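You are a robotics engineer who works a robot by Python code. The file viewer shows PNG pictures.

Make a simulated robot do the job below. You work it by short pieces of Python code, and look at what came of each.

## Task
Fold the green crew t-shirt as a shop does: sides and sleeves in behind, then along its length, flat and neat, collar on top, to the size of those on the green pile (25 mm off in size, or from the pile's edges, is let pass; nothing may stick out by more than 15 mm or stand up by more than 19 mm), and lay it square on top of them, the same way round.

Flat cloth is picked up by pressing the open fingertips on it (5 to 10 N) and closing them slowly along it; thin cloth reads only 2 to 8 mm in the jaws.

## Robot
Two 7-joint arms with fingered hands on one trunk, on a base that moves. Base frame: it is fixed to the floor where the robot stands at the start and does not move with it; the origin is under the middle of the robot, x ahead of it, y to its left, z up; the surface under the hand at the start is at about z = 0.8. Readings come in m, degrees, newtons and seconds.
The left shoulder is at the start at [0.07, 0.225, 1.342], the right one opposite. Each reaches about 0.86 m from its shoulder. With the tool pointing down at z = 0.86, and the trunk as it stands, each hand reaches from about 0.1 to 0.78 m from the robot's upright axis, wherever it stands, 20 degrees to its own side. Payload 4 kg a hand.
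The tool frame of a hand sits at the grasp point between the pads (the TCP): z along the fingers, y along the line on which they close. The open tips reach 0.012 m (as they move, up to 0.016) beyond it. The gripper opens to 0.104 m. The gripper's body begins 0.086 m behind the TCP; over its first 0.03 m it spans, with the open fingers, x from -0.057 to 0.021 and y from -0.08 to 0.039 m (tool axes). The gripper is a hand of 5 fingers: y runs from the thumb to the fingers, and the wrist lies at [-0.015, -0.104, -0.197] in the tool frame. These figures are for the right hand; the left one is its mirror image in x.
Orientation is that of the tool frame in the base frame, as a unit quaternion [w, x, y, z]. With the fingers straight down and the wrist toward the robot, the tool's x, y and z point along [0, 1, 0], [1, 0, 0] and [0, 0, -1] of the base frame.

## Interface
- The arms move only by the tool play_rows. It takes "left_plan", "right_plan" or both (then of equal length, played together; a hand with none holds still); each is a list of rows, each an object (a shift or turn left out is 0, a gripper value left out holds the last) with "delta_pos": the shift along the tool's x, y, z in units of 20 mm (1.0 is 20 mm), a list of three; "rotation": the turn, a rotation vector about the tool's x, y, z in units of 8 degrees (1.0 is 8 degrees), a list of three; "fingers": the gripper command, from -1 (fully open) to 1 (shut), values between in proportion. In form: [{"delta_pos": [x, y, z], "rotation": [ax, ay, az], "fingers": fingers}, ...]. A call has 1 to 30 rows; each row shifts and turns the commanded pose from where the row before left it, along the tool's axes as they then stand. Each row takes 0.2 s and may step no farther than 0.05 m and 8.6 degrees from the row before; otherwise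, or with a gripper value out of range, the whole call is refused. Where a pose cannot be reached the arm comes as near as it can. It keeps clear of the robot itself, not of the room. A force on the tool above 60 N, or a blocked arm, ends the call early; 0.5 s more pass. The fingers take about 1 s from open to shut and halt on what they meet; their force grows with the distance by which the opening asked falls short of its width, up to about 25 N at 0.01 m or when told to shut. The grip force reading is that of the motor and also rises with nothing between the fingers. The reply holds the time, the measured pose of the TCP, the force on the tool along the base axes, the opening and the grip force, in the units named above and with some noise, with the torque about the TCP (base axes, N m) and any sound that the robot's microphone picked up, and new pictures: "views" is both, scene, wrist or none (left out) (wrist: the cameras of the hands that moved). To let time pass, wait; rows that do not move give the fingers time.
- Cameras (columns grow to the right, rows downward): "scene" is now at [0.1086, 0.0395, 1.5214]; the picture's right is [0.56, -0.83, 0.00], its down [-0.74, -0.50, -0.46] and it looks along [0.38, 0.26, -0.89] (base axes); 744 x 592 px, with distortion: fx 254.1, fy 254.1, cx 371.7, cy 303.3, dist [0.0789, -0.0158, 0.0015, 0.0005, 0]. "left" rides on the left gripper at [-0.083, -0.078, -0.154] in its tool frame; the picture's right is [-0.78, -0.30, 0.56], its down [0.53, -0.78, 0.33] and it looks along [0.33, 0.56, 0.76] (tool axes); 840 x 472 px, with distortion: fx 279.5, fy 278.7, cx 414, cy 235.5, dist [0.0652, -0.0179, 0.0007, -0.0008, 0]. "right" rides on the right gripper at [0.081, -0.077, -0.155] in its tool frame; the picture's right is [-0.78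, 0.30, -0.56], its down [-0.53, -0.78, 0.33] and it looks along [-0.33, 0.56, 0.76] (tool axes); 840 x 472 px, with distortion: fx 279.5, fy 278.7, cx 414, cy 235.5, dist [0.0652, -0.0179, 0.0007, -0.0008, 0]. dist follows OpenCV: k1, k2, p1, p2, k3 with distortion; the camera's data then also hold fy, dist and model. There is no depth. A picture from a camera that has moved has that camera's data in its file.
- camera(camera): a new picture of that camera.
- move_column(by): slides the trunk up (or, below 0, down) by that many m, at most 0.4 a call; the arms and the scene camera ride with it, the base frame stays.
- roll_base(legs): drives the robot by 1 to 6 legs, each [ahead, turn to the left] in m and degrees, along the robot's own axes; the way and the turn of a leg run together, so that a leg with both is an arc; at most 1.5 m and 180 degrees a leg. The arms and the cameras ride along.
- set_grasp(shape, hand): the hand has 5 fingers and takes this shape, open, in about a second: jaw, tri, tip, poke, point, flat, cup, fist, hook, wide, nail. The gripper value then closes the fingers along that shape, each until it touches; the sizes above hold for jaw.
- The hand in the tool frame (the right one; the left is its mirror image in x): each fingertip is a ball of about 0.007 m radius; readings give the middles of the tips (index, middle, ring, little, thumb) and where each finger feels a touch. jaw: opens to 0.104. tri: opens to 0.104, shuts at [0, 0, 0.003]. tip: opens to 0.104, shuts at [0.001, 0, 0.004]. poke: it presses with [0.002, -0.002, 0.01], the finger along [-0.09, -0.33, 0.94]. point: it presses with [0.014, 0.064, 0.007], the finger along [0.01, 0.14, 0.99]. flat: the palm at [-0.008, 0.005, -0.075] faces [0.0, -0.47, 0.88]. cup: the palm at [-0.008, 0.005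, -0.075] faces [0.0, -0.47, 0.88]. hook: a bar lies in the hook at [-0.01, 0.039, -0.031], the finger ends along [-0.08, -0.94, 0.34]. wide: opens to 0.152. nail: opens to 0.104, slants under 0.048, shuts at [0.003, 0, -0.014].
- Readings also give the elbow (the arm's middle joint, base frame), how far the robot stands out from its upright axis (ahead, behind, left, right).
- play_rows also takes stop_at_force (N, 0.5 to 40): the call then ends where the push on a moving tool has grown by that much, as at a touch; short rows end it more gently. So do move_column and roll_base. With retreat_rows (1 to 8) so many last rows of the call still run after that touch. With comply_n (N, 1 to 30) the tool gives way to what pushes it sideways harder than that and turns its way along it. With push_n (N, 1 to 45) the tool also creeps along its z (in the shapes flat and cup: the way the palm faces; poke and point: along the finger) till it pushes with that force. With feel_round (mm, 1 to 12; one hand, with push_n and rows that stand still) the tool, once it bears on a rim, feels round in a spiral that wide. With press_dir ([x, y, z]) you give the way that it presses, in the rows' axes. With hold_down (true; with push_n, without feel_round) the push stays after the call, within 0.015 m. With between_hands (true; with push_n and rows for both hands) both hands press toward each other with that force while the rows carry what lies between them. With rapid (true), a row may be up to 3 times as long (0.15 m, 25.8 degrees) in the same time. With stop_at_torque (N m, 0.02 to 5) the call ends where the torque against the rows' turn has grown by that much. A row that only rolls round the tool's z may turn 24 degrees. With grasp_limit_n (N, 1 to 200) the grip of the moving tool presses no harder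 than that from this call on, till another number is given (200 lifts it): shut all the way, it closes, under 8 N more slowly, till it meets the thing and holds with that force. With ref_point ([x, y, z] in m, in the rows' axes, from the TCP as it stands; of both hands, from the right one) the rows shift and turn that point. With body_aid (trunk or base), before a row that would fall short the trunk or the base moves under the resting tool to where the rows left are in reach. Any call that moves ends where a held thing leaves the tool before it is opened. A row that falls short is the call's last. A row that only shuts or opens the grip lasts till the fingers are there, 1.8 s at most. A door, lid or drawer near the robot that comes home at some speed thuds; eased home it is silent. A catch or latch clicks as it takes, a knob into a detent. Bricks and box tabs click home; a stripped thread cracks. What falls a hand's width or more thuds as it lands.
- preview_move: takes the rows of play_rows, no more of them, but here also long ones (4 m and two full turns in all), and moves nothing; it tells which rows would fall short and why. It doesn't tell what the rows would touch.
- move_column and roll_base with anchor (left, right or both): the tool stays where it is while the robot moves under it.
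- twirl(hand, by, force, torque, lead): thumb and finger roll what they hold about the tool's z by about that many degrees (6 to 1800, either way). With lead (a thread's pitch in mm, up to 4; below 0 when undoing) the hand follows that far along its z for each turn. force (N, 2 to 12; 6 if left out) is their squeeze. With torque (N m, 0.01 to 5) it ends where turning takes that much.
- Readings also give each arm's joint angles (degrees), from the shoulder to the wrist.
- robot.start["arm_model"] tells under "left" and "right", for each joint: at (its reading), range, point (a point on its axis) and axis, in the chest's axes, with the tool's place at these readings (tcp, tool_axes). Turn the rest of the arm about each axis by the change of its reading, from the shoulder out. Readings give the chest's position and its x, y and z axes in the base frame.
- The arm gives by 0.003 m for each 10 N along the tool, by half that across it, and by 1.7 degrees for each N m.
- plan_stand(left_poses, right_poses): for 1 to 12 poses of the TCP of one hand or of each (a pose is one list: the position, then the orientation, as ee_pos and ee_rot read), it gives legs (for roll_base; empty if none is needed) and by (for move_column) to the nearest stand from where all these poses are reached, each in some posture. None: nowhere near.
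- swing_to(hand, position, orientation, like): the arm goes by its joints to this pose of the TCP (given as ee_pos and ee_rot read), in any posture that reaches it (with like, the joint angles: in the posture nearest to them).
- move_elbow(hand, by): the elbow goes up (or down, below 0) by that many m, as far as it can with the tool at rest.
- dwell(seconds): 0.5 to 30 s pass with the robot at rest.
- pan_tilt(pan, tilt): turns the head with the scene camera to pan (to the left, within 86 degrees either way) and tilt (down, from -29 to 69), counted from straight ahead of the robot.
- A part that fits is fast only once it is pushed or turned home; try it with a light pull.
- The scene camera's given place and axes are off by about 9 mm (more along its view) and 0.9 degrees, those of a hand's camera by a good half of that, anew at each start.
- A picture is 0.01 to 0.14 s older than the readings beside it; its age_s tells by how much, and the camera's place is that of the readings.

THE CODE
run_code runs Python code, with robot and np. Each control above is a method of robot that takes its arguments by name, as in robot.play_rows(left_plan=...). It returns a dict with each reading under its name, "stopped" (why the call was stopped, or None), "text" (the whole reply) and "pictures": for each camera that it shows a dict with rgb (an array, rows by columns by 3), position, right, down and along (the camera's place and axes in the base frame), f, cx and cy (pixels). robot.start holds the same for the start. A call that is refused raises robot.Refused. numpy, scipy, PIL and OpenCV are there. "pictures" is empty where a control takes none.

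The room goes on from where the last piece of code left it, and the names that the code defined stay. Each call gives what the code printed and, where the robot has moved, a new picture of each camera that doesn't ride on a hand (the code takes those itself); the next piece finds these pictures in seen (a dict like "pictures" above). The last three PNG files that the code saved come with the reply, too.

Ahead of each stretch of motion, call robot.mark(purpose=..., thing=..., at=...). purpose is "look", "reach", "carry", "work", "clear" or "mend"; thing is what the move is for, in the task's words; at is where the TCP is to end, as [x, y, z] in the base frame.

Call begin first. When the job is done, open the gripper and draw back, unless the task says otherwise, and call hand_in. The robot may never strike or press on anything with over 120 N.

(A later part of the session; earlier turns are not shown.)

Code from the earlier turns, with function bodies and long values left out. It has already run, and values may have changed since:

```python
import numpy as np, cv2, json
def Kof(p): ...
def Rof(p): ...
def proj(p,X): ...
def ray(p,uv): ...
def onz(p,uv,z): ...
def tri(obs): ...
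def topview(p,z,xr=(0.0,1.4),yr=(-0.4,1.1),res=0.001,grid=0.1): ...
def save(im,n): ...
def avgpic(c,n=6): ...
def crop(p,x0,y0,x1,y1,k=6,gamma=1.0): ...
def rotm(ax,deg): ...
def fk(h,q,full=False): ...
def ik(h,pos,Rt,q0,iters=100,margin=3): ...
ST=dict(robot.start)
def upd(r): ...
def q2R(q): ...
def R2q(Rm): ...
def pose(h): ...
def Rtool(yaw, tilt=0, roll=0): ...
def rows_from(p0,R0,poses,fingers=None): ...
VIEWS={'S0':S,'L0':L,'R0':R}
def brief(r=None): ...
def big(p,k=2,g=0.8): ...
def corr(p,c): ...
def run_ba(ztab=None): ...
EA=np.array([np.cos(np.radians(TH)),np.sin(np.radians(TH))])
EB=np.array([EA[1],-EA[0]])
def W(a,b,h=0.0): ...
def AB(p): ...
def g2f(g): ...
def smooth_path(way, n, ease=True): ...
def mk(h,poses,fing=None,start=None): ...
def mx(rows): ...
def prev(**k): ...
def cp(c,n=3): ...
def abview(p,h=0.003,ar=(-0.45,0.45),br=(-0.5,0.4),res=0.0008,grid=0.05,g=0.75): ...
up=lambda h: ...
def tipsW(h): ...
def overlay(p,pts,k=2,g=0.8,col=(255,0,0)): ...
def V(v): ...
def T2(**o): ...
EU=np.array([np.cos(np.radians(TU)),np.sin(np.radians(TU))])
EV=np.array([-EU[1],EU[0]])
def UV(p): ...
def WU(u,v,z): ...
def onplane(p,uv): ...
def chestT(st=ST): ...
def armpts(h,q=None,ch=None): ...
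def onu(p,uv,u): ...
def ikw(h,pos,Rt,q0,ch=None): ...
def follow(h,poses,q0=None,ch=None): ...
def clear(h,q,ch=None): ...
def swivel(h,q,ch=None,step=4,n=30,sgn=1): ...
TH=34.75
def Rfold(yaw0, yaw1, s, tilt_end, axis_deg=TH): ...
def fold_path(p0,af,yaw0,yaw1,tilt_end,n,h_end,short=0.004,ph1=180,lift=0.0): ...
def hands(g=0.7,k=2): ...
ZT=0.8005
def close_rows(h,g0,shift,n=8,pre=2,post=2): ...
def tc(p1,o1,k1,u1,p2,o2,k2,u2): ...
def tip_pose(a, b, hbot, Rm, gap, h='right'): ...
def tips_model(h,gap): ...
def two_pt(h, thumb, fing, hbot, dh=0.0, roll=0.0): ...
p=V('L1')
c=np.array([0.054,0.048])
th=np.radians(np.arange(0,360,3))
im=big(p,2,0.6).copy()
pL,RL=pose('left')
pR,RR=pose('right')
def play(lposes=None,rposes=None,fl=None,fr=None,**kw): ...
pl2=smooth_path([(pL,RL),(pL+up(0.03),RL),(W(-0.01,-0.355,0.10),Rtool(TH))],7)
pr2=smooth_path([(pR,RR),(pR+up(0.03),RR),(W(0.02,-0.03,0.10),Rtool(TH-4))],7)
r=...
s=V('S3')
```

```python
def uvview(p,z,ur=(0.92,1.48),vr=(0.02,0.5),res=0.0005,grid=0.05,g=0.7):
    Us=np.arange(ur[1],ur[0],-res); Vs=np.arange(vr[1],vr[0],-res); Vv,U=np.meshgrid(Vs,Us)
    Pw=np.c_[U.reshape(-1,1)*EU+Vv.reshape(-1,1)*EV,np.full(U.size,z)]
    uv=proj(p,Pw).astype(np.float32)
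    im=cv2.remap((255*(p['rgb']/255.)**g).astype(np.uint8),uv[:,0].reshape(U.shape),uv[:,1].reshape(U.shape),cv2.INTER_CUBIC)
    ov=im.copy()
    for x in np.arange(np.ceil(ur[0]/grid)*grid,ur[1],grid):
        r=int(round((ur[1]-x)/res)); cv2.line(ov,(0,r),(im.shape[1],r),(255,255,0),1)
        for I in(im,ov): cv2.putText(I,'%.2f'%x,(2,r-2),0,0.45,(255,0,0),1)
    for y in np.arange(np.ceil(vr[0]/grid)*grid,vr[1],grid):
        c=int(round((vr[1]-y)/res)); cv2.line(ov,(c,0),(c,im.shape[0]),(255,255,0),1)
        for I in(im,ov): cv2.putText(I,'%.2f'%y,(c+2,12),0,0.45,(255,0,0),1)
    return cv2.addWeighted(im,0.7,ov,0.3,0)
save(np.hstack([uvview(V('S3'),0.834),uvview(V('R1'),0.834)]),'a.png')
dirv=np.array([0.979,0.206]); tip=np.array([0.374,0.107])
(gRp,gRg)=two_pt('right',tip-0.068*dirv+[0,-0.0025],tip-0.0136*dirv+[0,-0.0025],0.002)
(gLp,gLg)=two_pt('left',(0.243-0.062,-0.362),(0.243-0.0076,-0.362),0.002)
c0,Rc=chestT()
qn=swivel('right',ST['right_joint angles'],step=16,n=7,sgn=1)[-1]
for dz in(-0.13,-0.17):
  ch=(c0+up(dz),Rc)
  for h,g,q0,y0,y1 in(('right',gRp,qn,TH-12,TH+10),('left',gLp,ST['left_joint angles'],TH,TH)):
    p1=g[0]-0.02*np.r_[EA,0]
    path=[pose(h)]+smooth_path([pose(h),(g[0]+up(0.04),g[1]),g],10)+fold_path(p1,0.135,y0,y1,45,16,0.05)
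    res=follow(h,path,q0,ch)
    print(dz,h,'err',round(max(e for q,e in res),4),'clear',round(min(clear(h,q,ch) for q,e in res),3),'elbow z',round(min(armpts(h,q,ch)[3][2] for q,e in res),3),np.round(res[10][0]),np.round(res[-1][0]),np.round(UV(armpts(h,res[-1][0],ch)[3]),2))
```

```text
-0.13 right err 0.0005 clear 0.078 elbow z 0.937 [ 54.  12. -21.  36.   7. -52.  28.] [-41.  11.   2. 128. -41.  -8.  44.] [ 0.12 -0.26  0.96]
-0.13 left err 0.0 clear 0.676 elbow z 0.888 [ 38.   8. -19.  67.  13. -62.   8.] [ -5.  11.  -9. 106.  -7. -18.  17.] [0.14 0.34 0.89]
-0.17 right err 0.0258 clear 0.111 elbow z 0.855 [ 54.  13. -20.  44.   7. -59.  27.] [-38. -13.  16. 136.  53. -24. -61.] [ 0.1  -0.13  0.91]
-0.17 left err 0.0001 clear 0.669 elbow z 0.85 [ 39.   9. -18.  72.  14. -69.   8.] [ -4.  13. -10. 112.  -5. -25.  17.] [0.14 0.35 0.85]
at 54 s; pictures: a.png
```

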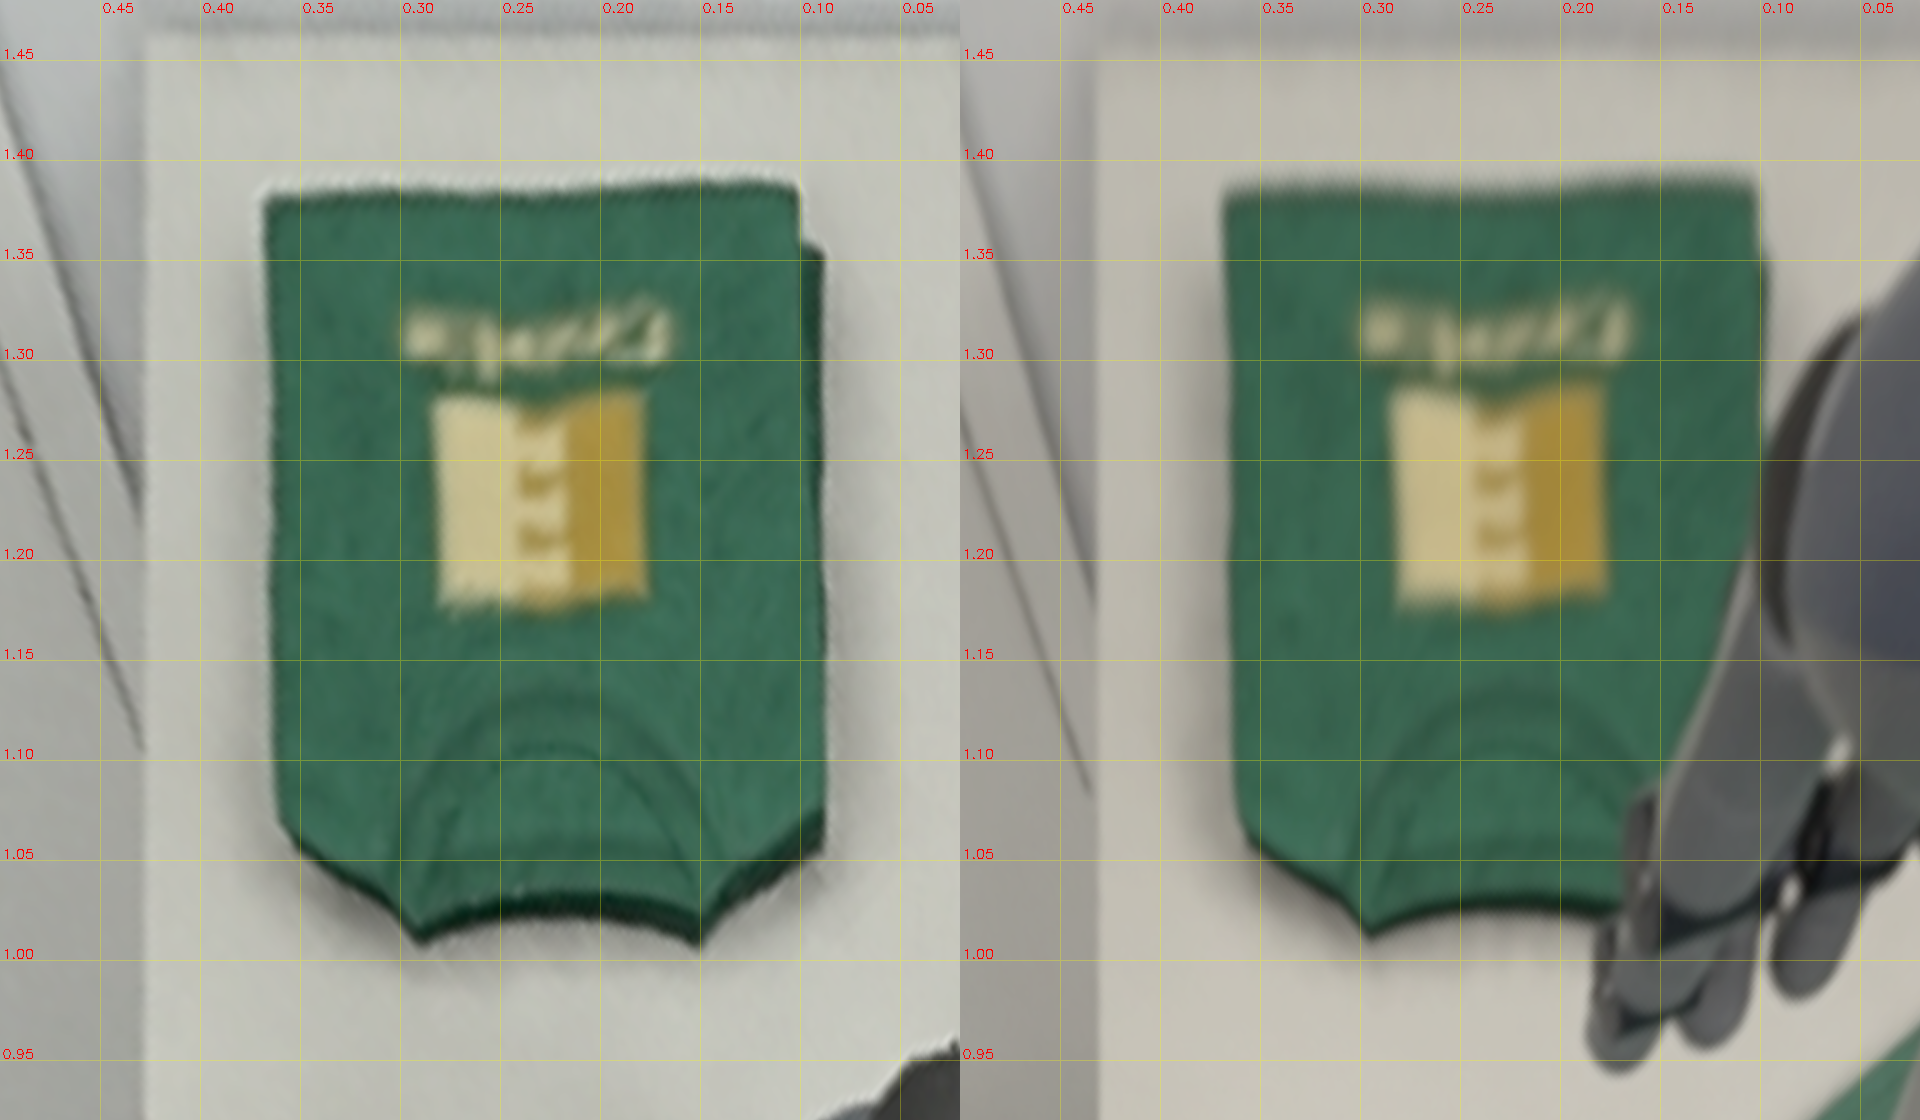

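```python
ch=(c0+up(-0.13),Rc)
for ns in(7,9):
  qn=swivel('right',ST['right_joint angles'],step=16,n=ns,sgn=1)[-1]
  print('start',np.round(qn),armpts('right',qn)[3])
  g=gRp; p1=g[0]-0.02*np.r_[EA,0]
  path=[pose('right')]+smooth_path([pose('right'),(g[0]+up(0.04),g[1]),g],6)+fold_path(p1,0.135,TH-12,TH+5,45,14,0.05)
  for (q,e),p in zip(follow('right',path,qn,ch),path): print(np.round(AB(p[0]),2),np.round(q),np.round(UV(armpts('right',q,ch)[3]),2),round(clear('right',q,ch),3))
```

```text
start [ 20.  13. -31.  93.  -3. -76.  43.] [0.46564561 0.02741521 1.04412701]
[ 0.12 -0.04  0.1 ] [ 29.  12. -28. 106.   2. -97.  38.] [ 0.48 -0.16  0.94] 0.192
[ 0.17 -0.01  0.1 ] [ 33.  14. -24.  96.   5. -91.  35.] [ 0.5  -0.16  0.95] 0.188
[0.24 0.03 0.09] [ 40.  16. -21.  81.   8. -82.  30.] [ 0.53 -0.16  0.98] 0.187
[0.29 0.07 0.08] [ 47.  15. -20.  64.   9. -72.  27.] [ 0.55 -0.15  1.01] 0.193
[0.33 0.09 0.07] [ 53.  14. -20.  50.   9. -64.  26.] [ 0.57 -0.14  1.03] 0.202
[0.33 0.1  0.05] [ 54.  13. -20.  44.   7. -59.  27.] [ 0.57 -0.14  1.04] 0.208
[0.33 0.1  0.01] [ 54.  12. -21.  36.   7. -52.  28.] [ 0.57 -0.13  1.04] 0.214
[0.31 0.1  0.04] [ 48.  15. -20.  54.   8. -62.  28.] [ 0.56 -0.15  1.01] 0.193
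[0.3  0.1  0.07] [ 44.  18. -19.  65.   8. -67.  28.] [ 0.54 -0.17  1.  ] 0.18
[0.27 0.1  0.1 ] [ 40.  20. -18.  78.   9. -71.  29.] [ 0.53 -0.19  0.99] 0.165
[0.25 0.1  0.13] [ 35.  23. -17.  90.   9. -75.  30.] [ 0.51 -0.21  0.97] 0.152
[0.22 0.1  0.15] [ 31.  26. -15. 101.   9. -78.  31.] [ 0.5  -0.23  0.97] 0.138
[0.18 0.1  0.18] [ 26.  28. -13. 113.   9. -80.  32.] [ 0.48 -0.25  0.96] 0.125
[0.14 0.1  0.19] [ 18.  31. -11. 124.   8. -81.  34.] [ 0.45 -0.28  0.95] 0.111
[0.09 0.1  0.19] [  7.  33.  -9. 134.   4. -77.  36.] [ 0.4  -0.3   0.94] 0.097
[0.05 0.1  0.17] [ -5.  34.  -8. 139.  -4. -68.  39.] [ 0.34 -0.32  0.94] 0.085
[0.02 0.1  0.14] [-17.  32.  -7. 141. -13. -57.  42.] [ 0.28 -0.33  0.94] 0.105
[-0.    0.1   0.12] [-28.  29.  -5. 141. -23. -45.  45.] [ 0.23 -0.33  0.95] 0.132
[-0.02  0.1   0.1 ] [-36.  23.  -4. 138. -33. -33.  48.] [ 0.17 -0.32  0.96] 0.16
[-0.04  0.1   0.07] [-40.  16.  -2. 134. -42. -20.  52.] [ 0.14 -0.29  0.96] 0.189
[-0.04  0.1   0.05] [-41.   8.   2. 128. -49.  -9.  54.] [ 0.12 -0.25  0.95] 0.215
start [ 14.  -2. -14.  93. -14. -73.  25.] [0.38935776 0.06856527 1.02714145]
[ 0.12 -0.04  0.1 ] [ 23.  -4. -13. 106. -13. -95.  20.] [ 0.43 -0.08  0.92] 0.228
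[ 0.17 -0.01  0.1 ] [ 29.  -1.  -8.  96.  -9. -90.  18.] [ 0.46 -0.09  0.93] 0.226
[0.24 0.03 0.09] [ 37.   2.  -4.  81.  -6. -82.  16.] [ 0.5  -0.1   0.96] 0.224
[0.29 0.07 0.08] [ 45.   5.  -2.  64.  -5. -73.  15.] [ 0.54 -0.1   1.  ] 0.225
[0.33 0.09 0.07] [ 51.   6.  -1.  50.  -5. -64.  16.] [ 0.56 -0.1   1.02] 0.227
[0.33 0.1  0.05] [ 53.   6.  -1.  44.  -7. -59.  18.] [ 0.57 -0.1   1.03] 0.229
[0.33 0.1  0.01] [ 53.   6.  -1.  36.  -7. -52.  19.] [ 0.57 -0.1   1.03] 0.229
[0.31 0.1  0.04] [ 46.   6.  -1.  54.  -5. -62.  17.] [ 0.54 -0.11  1.  ] 0.221
[0.3  0.1  0.07] [ 42.   7.  -0.  65.  -4. -67.  15.] [ 0.53 -0.12  0.98] 0.216
[0.27 0.1  0.1 ] [ 37.   7.   0.  78.  -3. -72.  14.] [ 0.51 -0.13  0.97] 0.211
[0.25 0.1  0.13] [ 33.   8.   1.  90.  -2. -76.  13.] [ 0.49 -0.13  0.95] 0.205
[0.22 0.1  0.15] [ 28.   8.   1. 101.  -1. -79.  12.] [ 0.47 -0.14  0.94] 0.2
[0.18 0.1  0.18] [ 24.   9.   2. 113.  -0. -82.  11.] [ 0.45 -0.15  0.92] 0.194
[0.14 0.1  0.19] [ 17.   9.   3. 124.   0. -82.  11.] [ 0.42 -0.17  0.91] 0.187
[0.09 0.1  0.19] [  6.   9.   3. 134.   1. -78.  11.] [ 0.36 -0.18  0.89] 0.182
[0.05 0.1  0.17] [ -6.   9.   4. 139.  -0. -67.  11.] [ 0.29 -0.2   0.89] 0.184
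[0.02 0.1  0.14] [-18.   8.   5. 141.  -2. -53.  10.] [ 0.23 -0.21  0.9 ] 0.194
[-0.    0.1   0.12] [-28.   6.   5. 141.  -4. -39.  10.] [ 0.17 -0.22  0.91] 0.198
[-0.02  0.1   0.1 ] [-36.   5.   5. 138.  -6. -26.  10.] [ 0.13 -0.22  0.94] 0.205
[-0.04  0.1   0.07] [-40.   3.   5. 134.  -7. -14.  10.] [ 0.11 -0.22  0.95] 0.216
[-0.04  0.1   0.05] [-41.   2.   5. 128.  -8.  -6.   9.] [ 0.11 -0.22  0.95] 0.227
at 54 s; pictures: none, as the robot has not moved
```

```python
robot.mark(purpose='reach',thing='green crew t-shirt, far hem corner and far sleeve',at=[float(x) for x in gRp[0]])
r=upd(robot.move_elbow(hand='right',by=-0.205)); brief(r); print(UV(ST['right_elbow']),clear('right',ST['right_joint angles']))
r=upd(robot.move_column(by=-0.13,anchor='both')); brief(r); print(UV(ST['right_elbow']),UV(ST['left_elbow']),clear('right',ST['right_joint angles']))
pr2=smooth_path([pose('right'),(W(0.26,0.06,0.075),Rtool(TH-9,1)),(gRp[0]+up(0.025),gRp[1])],10)
pl2=smooth_path([pose('left'),(W(0.17,-0.363,0.07),Rtool(TH,1)),(gLp[0]+up(0.025),gLp[1])],10)
f=list(np.linspace(g2f(0.085),g2f(0.04),10))
lp,rp=mk('left',pl2,f),mk('right',pr2,f); prev(left_plan=lp,right_plan=rp)
```

```text
t 56.9 stopped None base [0.1282, 0.115, 41.8] chest [0.1268, 0.1133, 1.3433]
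left [0.4297 0.6358 0.8984] F [-0.3, -0.5, 1.1] gap 0.0841 grip 0.0 q [16.8, 14.5, -17.5, 92.0, 11.7, -67.9, 11.5]
right [0.6404 0.3845 0.8989] F [1.0, 0.7, -0.4] gap 0.0923 grip 0.2 q [14.9, 2.8, -18.6, 93.0, -10.7, -74.4, 30.4]
[ 0.39582341 -0.12646992  1.029     ] 0.2160127062603241
t 59.3 stopped None base [0.1282, 0.115, 41.8] chest [0.1268, 0.1136, 1.2135]
left [0.4297 0.6359 0.899 ] F [0.9, -1.9, 0.9] gap 0.0841 grip 0.0 q [25.9, 15.6, -15.4, 105.3, 15.6, -89.6, 12.7]
right [0.6403 0.3853 0.899 ] F [0.4, 0.7, -0.2] gap 0.0923 grip 0.0 q [24.0, 1.1, -17.1, 106.2, -8.8, -96.1, 25.1]
[ 0.43953103 -0.10404553  0.92      ] [0.2917694  0.40866443 0.935     ] 0.2184304359026631
{'left_plan': (np.float64(0.017), np.float64(0.3)), 'right_plan': (np.float64(0.033), np.float64(1.0))} every row is in reach
left fingertips at the last pose, as now bent (base frame): [[0.576, 0.724, 0.835], [0.566, 0.738, 0.835], [0.556, 0.751, 0.838], [0.547, 0.763, 0.854], [0.491, 0.672, 0.833]]
right fingertips at the last pose, as now bent (base frame): [[0.944, 0.423, 0.836], [0.951, 0.407, 0.836], [0.958, 0.392, 0.839], [0.96, 0.378, 0.857], [0.846, 0.375, 0.833]]
at 59 s; pictures: scene
```

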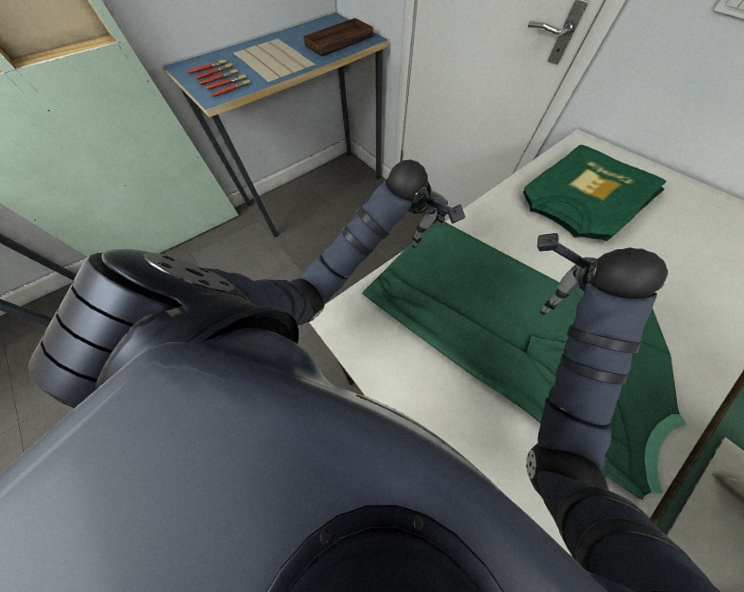

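```python
r=upd(robot.play_rows(left_plan=lp,right_plan=rp)); brief(r); print(UV(ST['right_elbow']),clear('right',ST['right_joint angles']))
a,b=cp('left'),cp('right')
def tipover(p,h,z,fn,box=None,k=2):
    t=tipsW(h); t2=t.copy(); t2[:,2]=z
    im=overlay(p,t2[[0,1,2,4]],k,0.7)
    if box: im=im[box[1]*k:box[3]*k,box[0]*k:box[2]*k]
    save(im,fn)
tipover(a,'left',ZT+0.003,'l.png',(280,120,580,400),4);tipover(b,'right',ZT+0.003,'r.png',(260,120,560,400),4)
print(np.round(AB(tipsW('left')),4),np.round(AB(tipsW('right')),4))
```

```text
t 62.0 stopped None base [0.1282, 0.115, 41.8] chest [0.1264, 0.1132, 1.2128]
left [0.5321 0.7004 0.8377] F [0.9, -0.8, 0.7] gap 0.0387 grip 0.0 q [39.9, 11.6, -23.9, 70.1, 16.7, -65.4, 11.9]
right [0.8969 0.3961 0.8377] F [0.6, -1.1, 0.8] gap 0.0408 grip 0.0 q [53.4, 11.5, -16.6, 41.4, 4.7, -56.6, 25.1]
[ 0.57206082 -0.12772789  1.035     ] 0.21379636915598726
[[ 0.2349 -0.3558  0.0342]
 [ 0.2346 -0.3727  0.0346]
 [ 0.2361 -0.3897  0.0372]
 [ 0.2375 -0.4044  0.0506]
 [ 0.1808 -0.3625  0.0331]] [[0.3625 0.0951 0.0341]
 [0.3587 0.1125 0.0346]
 [0.3557 0.1285 0.0364]
 [0.3536 0.1447 0.0498]
 [0.3068 0.0906 0.0325]]
at 62 s; pictures: scene, l.png, r.png
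```

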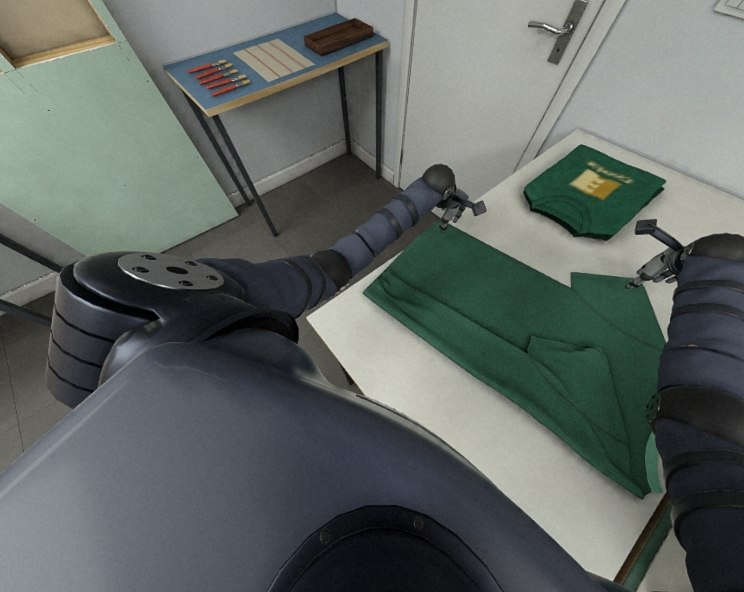

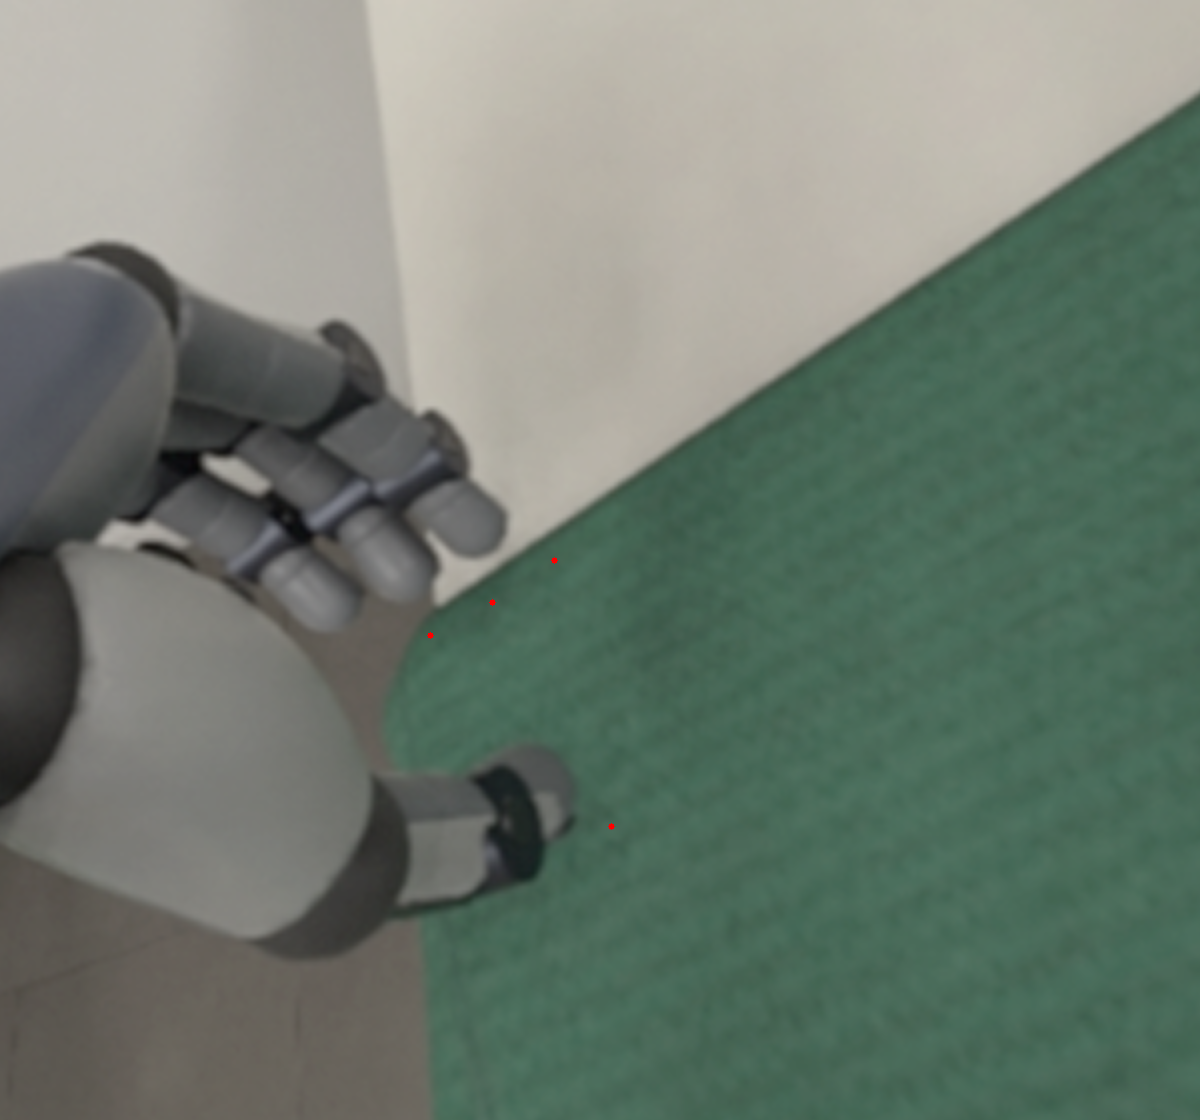

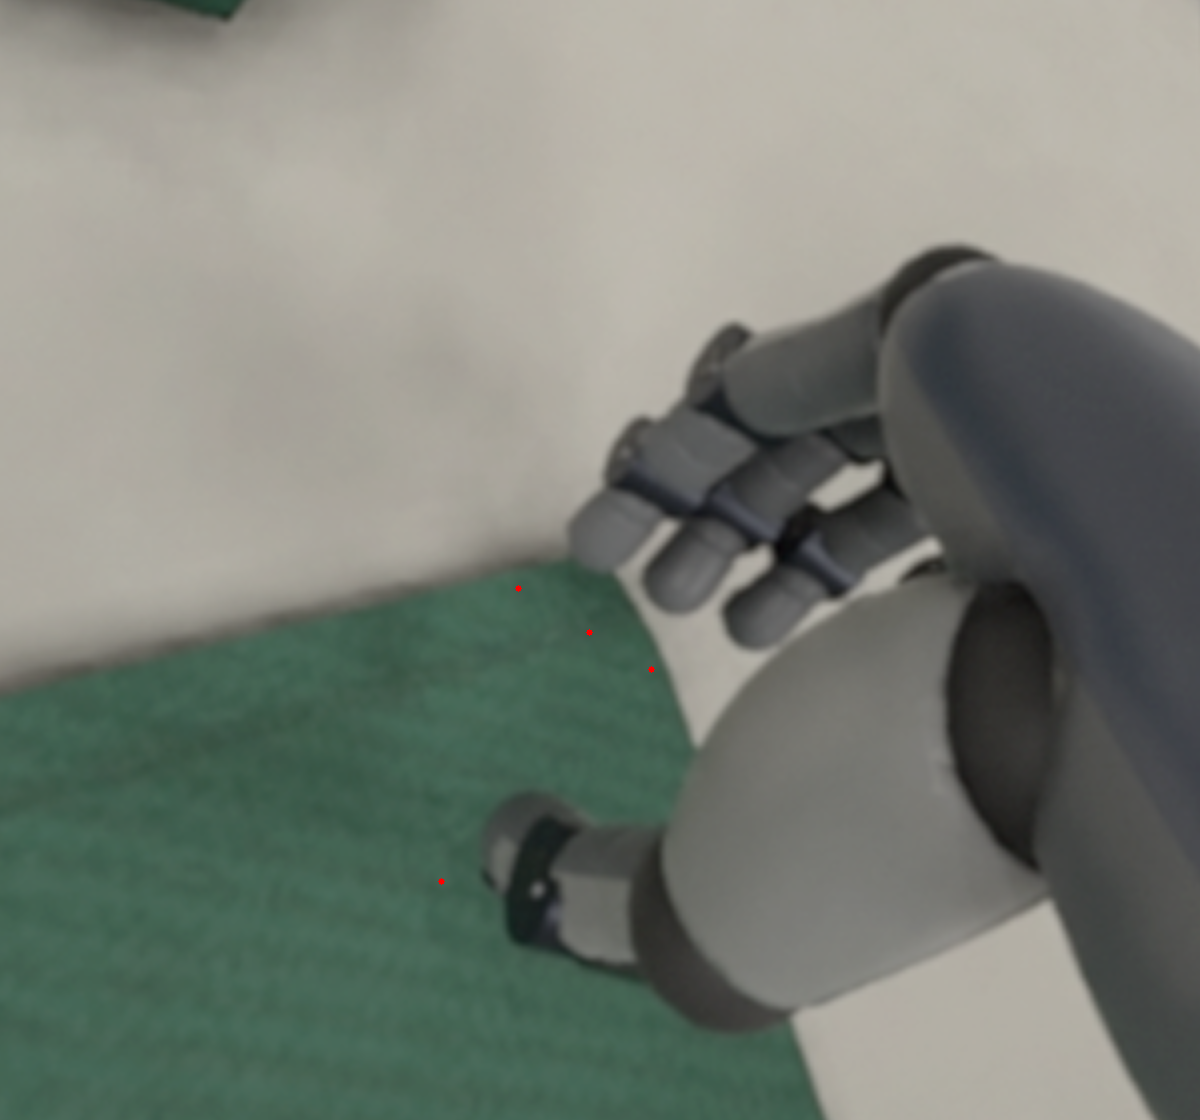

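```python
pL,RL=pose('left');pR,RR=pose('right')
tL=np.r_[pL[:2]+0.001*EA,0.8145]; tR=np.r_[pR[:2]+0.003*EB+0.001*EA,0.8145]
r=play(smooth_path([(pL,RL),(tL,RL)],3),smooth_path([(pR,RR),(tR,RR)],3)); brief(r)
robot.mark(purpose='work',thing='green crew t-shirt: pinch up the far side',at=[float(x) for x in tR-0.017*np.r_[EA,0]])
r=upd(robot.play_rows(left_plan=close_rows('left',0.04,-0.017,n=7,pre=4),right_plan=close_rows('right',0.04,-0.017,n=7,pre=4),push_n=7,grasp_limit_n=15)); brief(r)
print(r['left_fingertips'],r['right_fingertips'],[ (k,v) for k,v in r.items() if 'touch' in k]); print(AB(pose('left')[0]),AB(pose('right')[0]))
a,b=hands(); s=cp('scene',4); save(abview(s,0.006),'a.png')
```

```text
t 63.1 stopped None base [0.1282, 0.115, 41.8] chest [0.1264, 0.1131, 1.2128]
left [0.5328 0.7015 0.8147] F [0.4, 0.0, 2.6] gap 0.0389 grip 0.2 q [40.2, 13.1, -27.9, 66.8, 18.4, -61.0, 14.0]
right [0.8988 0.3947 0.8148] F [0.3, -0.9, 1.7] gap 0.041 grip 0.1 q [53.8, 10.9, -16.8, 36.3, 4.3, -51.9, 25.3]
t 66.2 stopped None base [0.1282, 0.115, 41.8] chest [0.125, 0.1118, 1.2128]
left [0.5198 0.6921 0.8117] F [1.5, 0.9, 7.7] gap 0.0107 grip 14.7 q [37.0, 14.4, -27.6, 71.5, 17.8, -61.6, 15.2]
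right [0.8843 0.389  0.8121] F [2.4, 0.1, 7.5] gap 0.0077 grip 14.8 q [48.9, 11.8, -16.5, 44.7, 3.7, -54.8, 26.8]
[[-0.0063, 0.0117, 0.003], [0.0113, 0.0095, 0.001], [0.0281, 0.0071, 0.0016], [0.0421, 0.0104, -0.0116], [-0.002, -0.0023, -0.0005]] [[0.0061, 0.0091, 0.0032], [-0.011, 0.0097, 0.002], [-0.027, 0.007, 0.0012], [-0.0427, 0.0081, -0.0118], [0.0009, 0.0013, -0.0017]] []
[ 0.19308112 -0.36200997  0.0112    ] [0.31980541 0.09479503 0.0116    ]
at 66 s; pictures: scene, l.png, r.png, a.png
```

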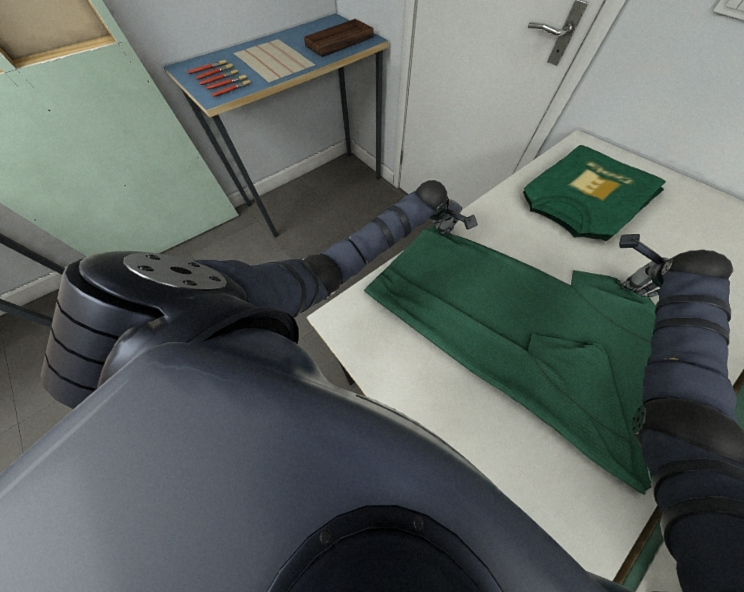

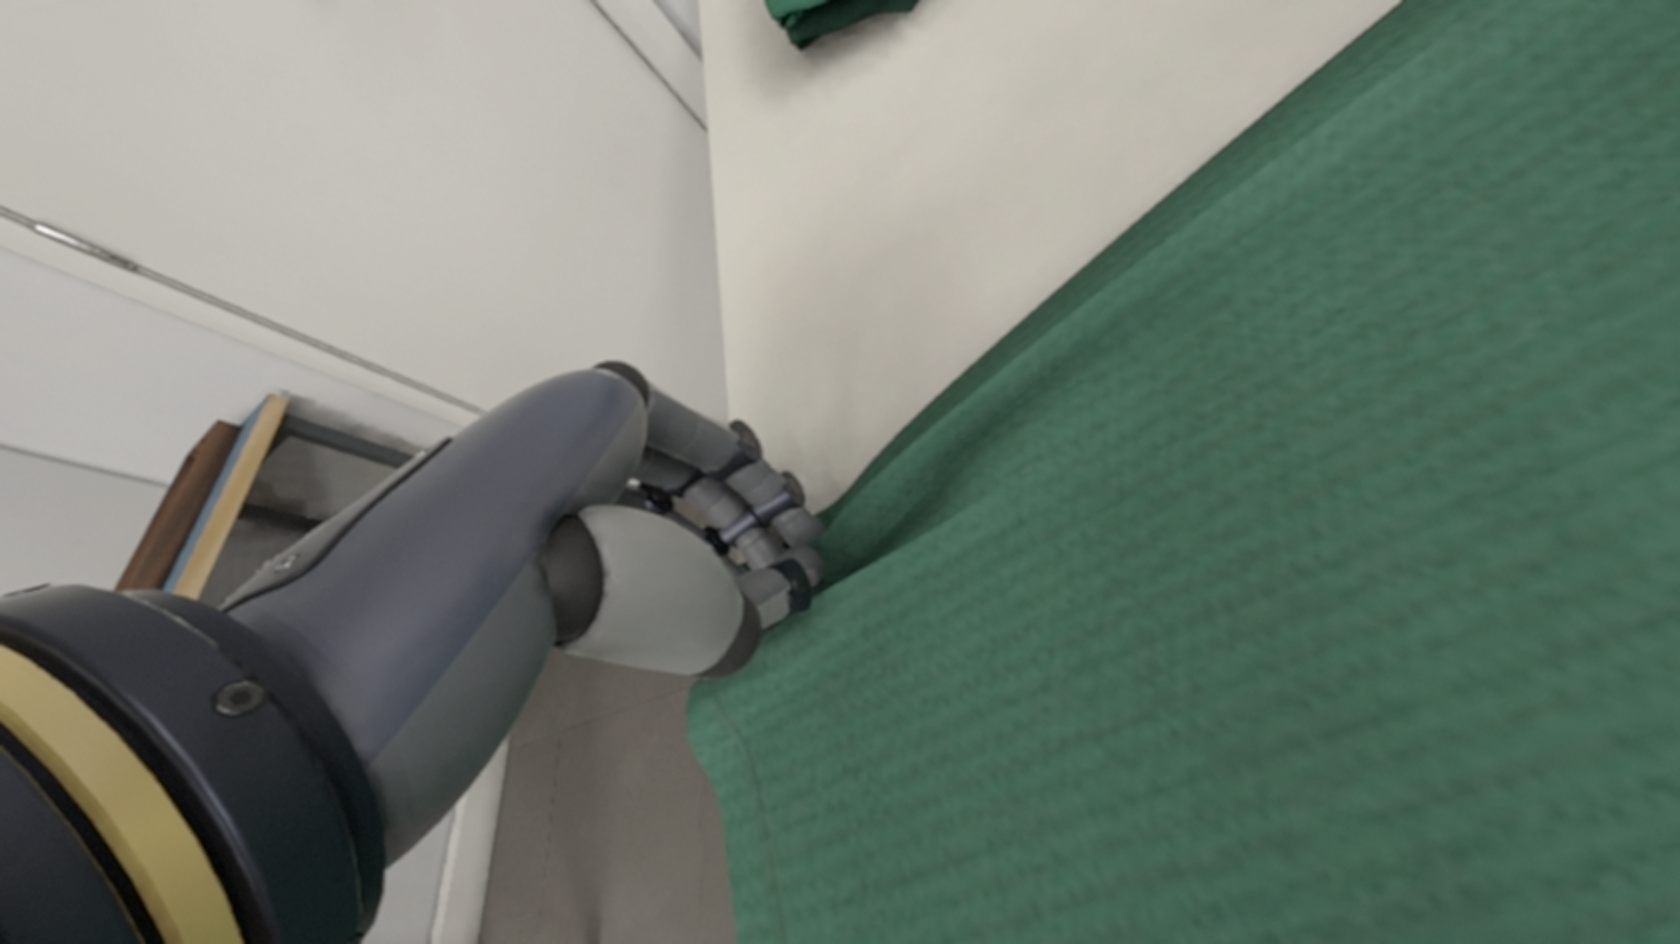

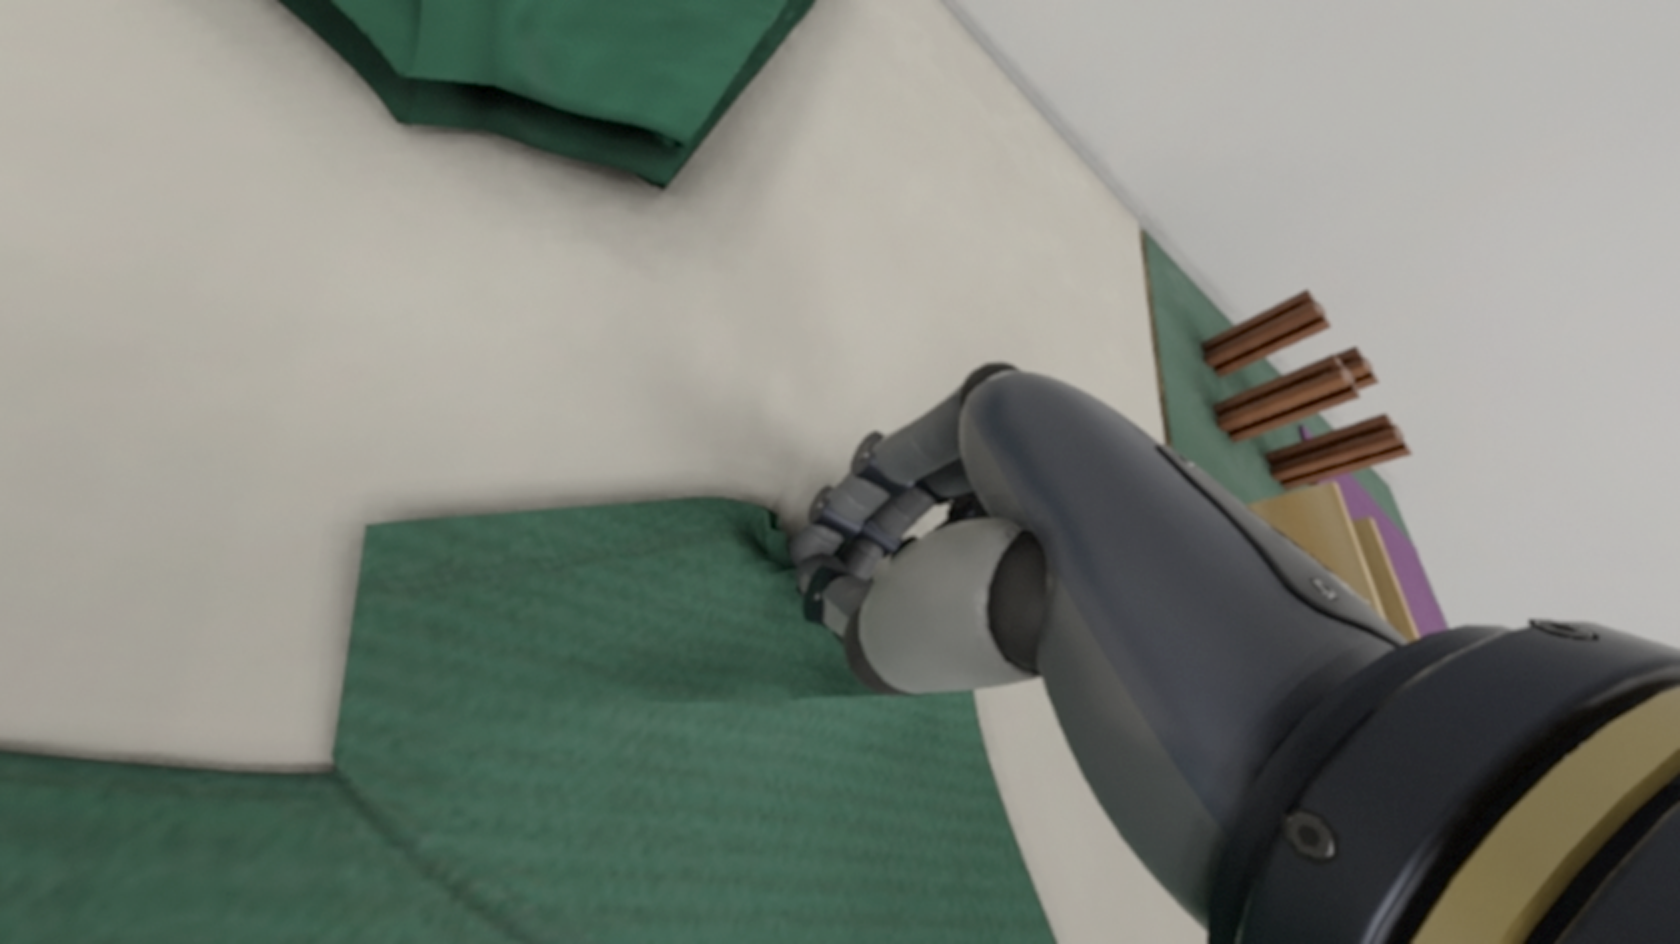

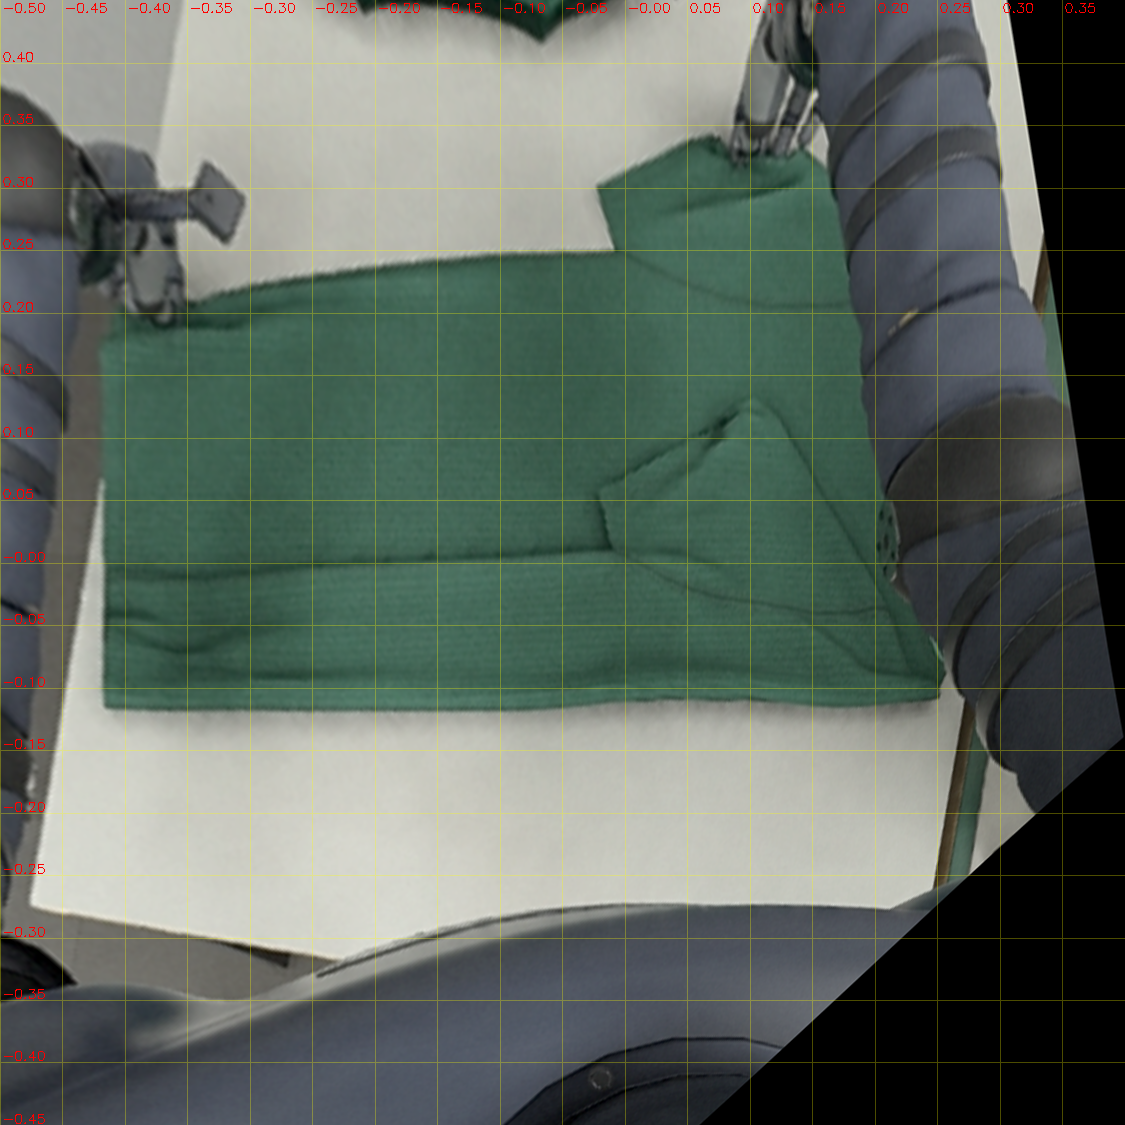

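```python
pL,RL=pose('left');pR,RR=pose('right')
pl=fold_path(pL,0.143,TH,TH,45,18,0.035,short=0.0,lift=0.018)
pr=fold_path(pR,0.147,TH-12,TH+6,45,18,0.04,lift=0.008)
k=8
lp,rp=mk('left',pl[:k],start=(pL-up(0.0035),RL)),mk('right',pr[:k],start=(pR-up(0.0035),RR))
prev(left_plan=lp,right_plan=rp)
print([round(float(clear('right',q)),3) for q,e in follow('right',pr[:k])])
robot.mark(purpose='work',thing='green crew t-shirt: fold the far side in',at=[float(x) for x in pr[-1][0]])
r=upd(robot.play_rows(left_plan=lp,right_plan=rp)); brief(r); print(clear('right',ST['right_joint angles']),UV(ST['right_elbow']),UV(ST['left_elbow']),AB(pose('left')[0]),AB(pose('right')[0]))
a,b=hands(); s=cp('scene'); save(crop(s,330,150,720,520,4,0.7),'a.png')
```

```text
{'left_plan': (np.float64(0.011), np.float64(3.0)), 'right_plan': (np.float64(0.035), np.float64(3.2))} every row is in reach
left fingertips at the last pose, as now bent (base frame): [[0.5, 0.671, 0.877], [0.488, 0.683, 0.877], [0.477, 0.696, 0.877], [0.468, 0.707, 0.891], [0.486, 0.666, 0.876]]
right fingertips at the last pose, as now bent (base frame): [[0.777, 0.321, 0.981], [0.785, 0.306, 0.982], [0.791, 0.291, 0.982], [0.797, 0.276, 0.994], [0.772, 0.312, 0.982]]
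[0.206, 0.197, 0.187, 0.177, 0.168, 0.159, 0.15, 0.14]
t 68.6 stopped stopped in row 8 (right hand): the held thing left the tool; the commanded pose is now the measured one base [0.1282, 0.115, 41.8] chest [0.1262, 0.1128, 1.2127]
left [0.4866 0.6687 0.8774] F [0.4, 0.1, 0.9] gap 0.0034 grip 14.7 q [23.7, 20.7, -23.8, 98.4, 9.9, -58.5, 22.1]
right [0.7701 0.3104 0.9819] F [0.3, 0.9, 0.2] gap 0.0 grip 9.6 q [25.2, 23.8, -9.9, 112.5, 7.0, -80.6, 26.5]
0.14338252703121207 [ 0.47205375 -0.22986792  0.947     ] [0.27069204 0.42963452 0.935     ] [ 0.15246452 -0.36170733  0.0769    ] [0.18117159 0.09428285 0.1814    ]
at 69 s; pictures: scene, l.png, r.png, a.png
```

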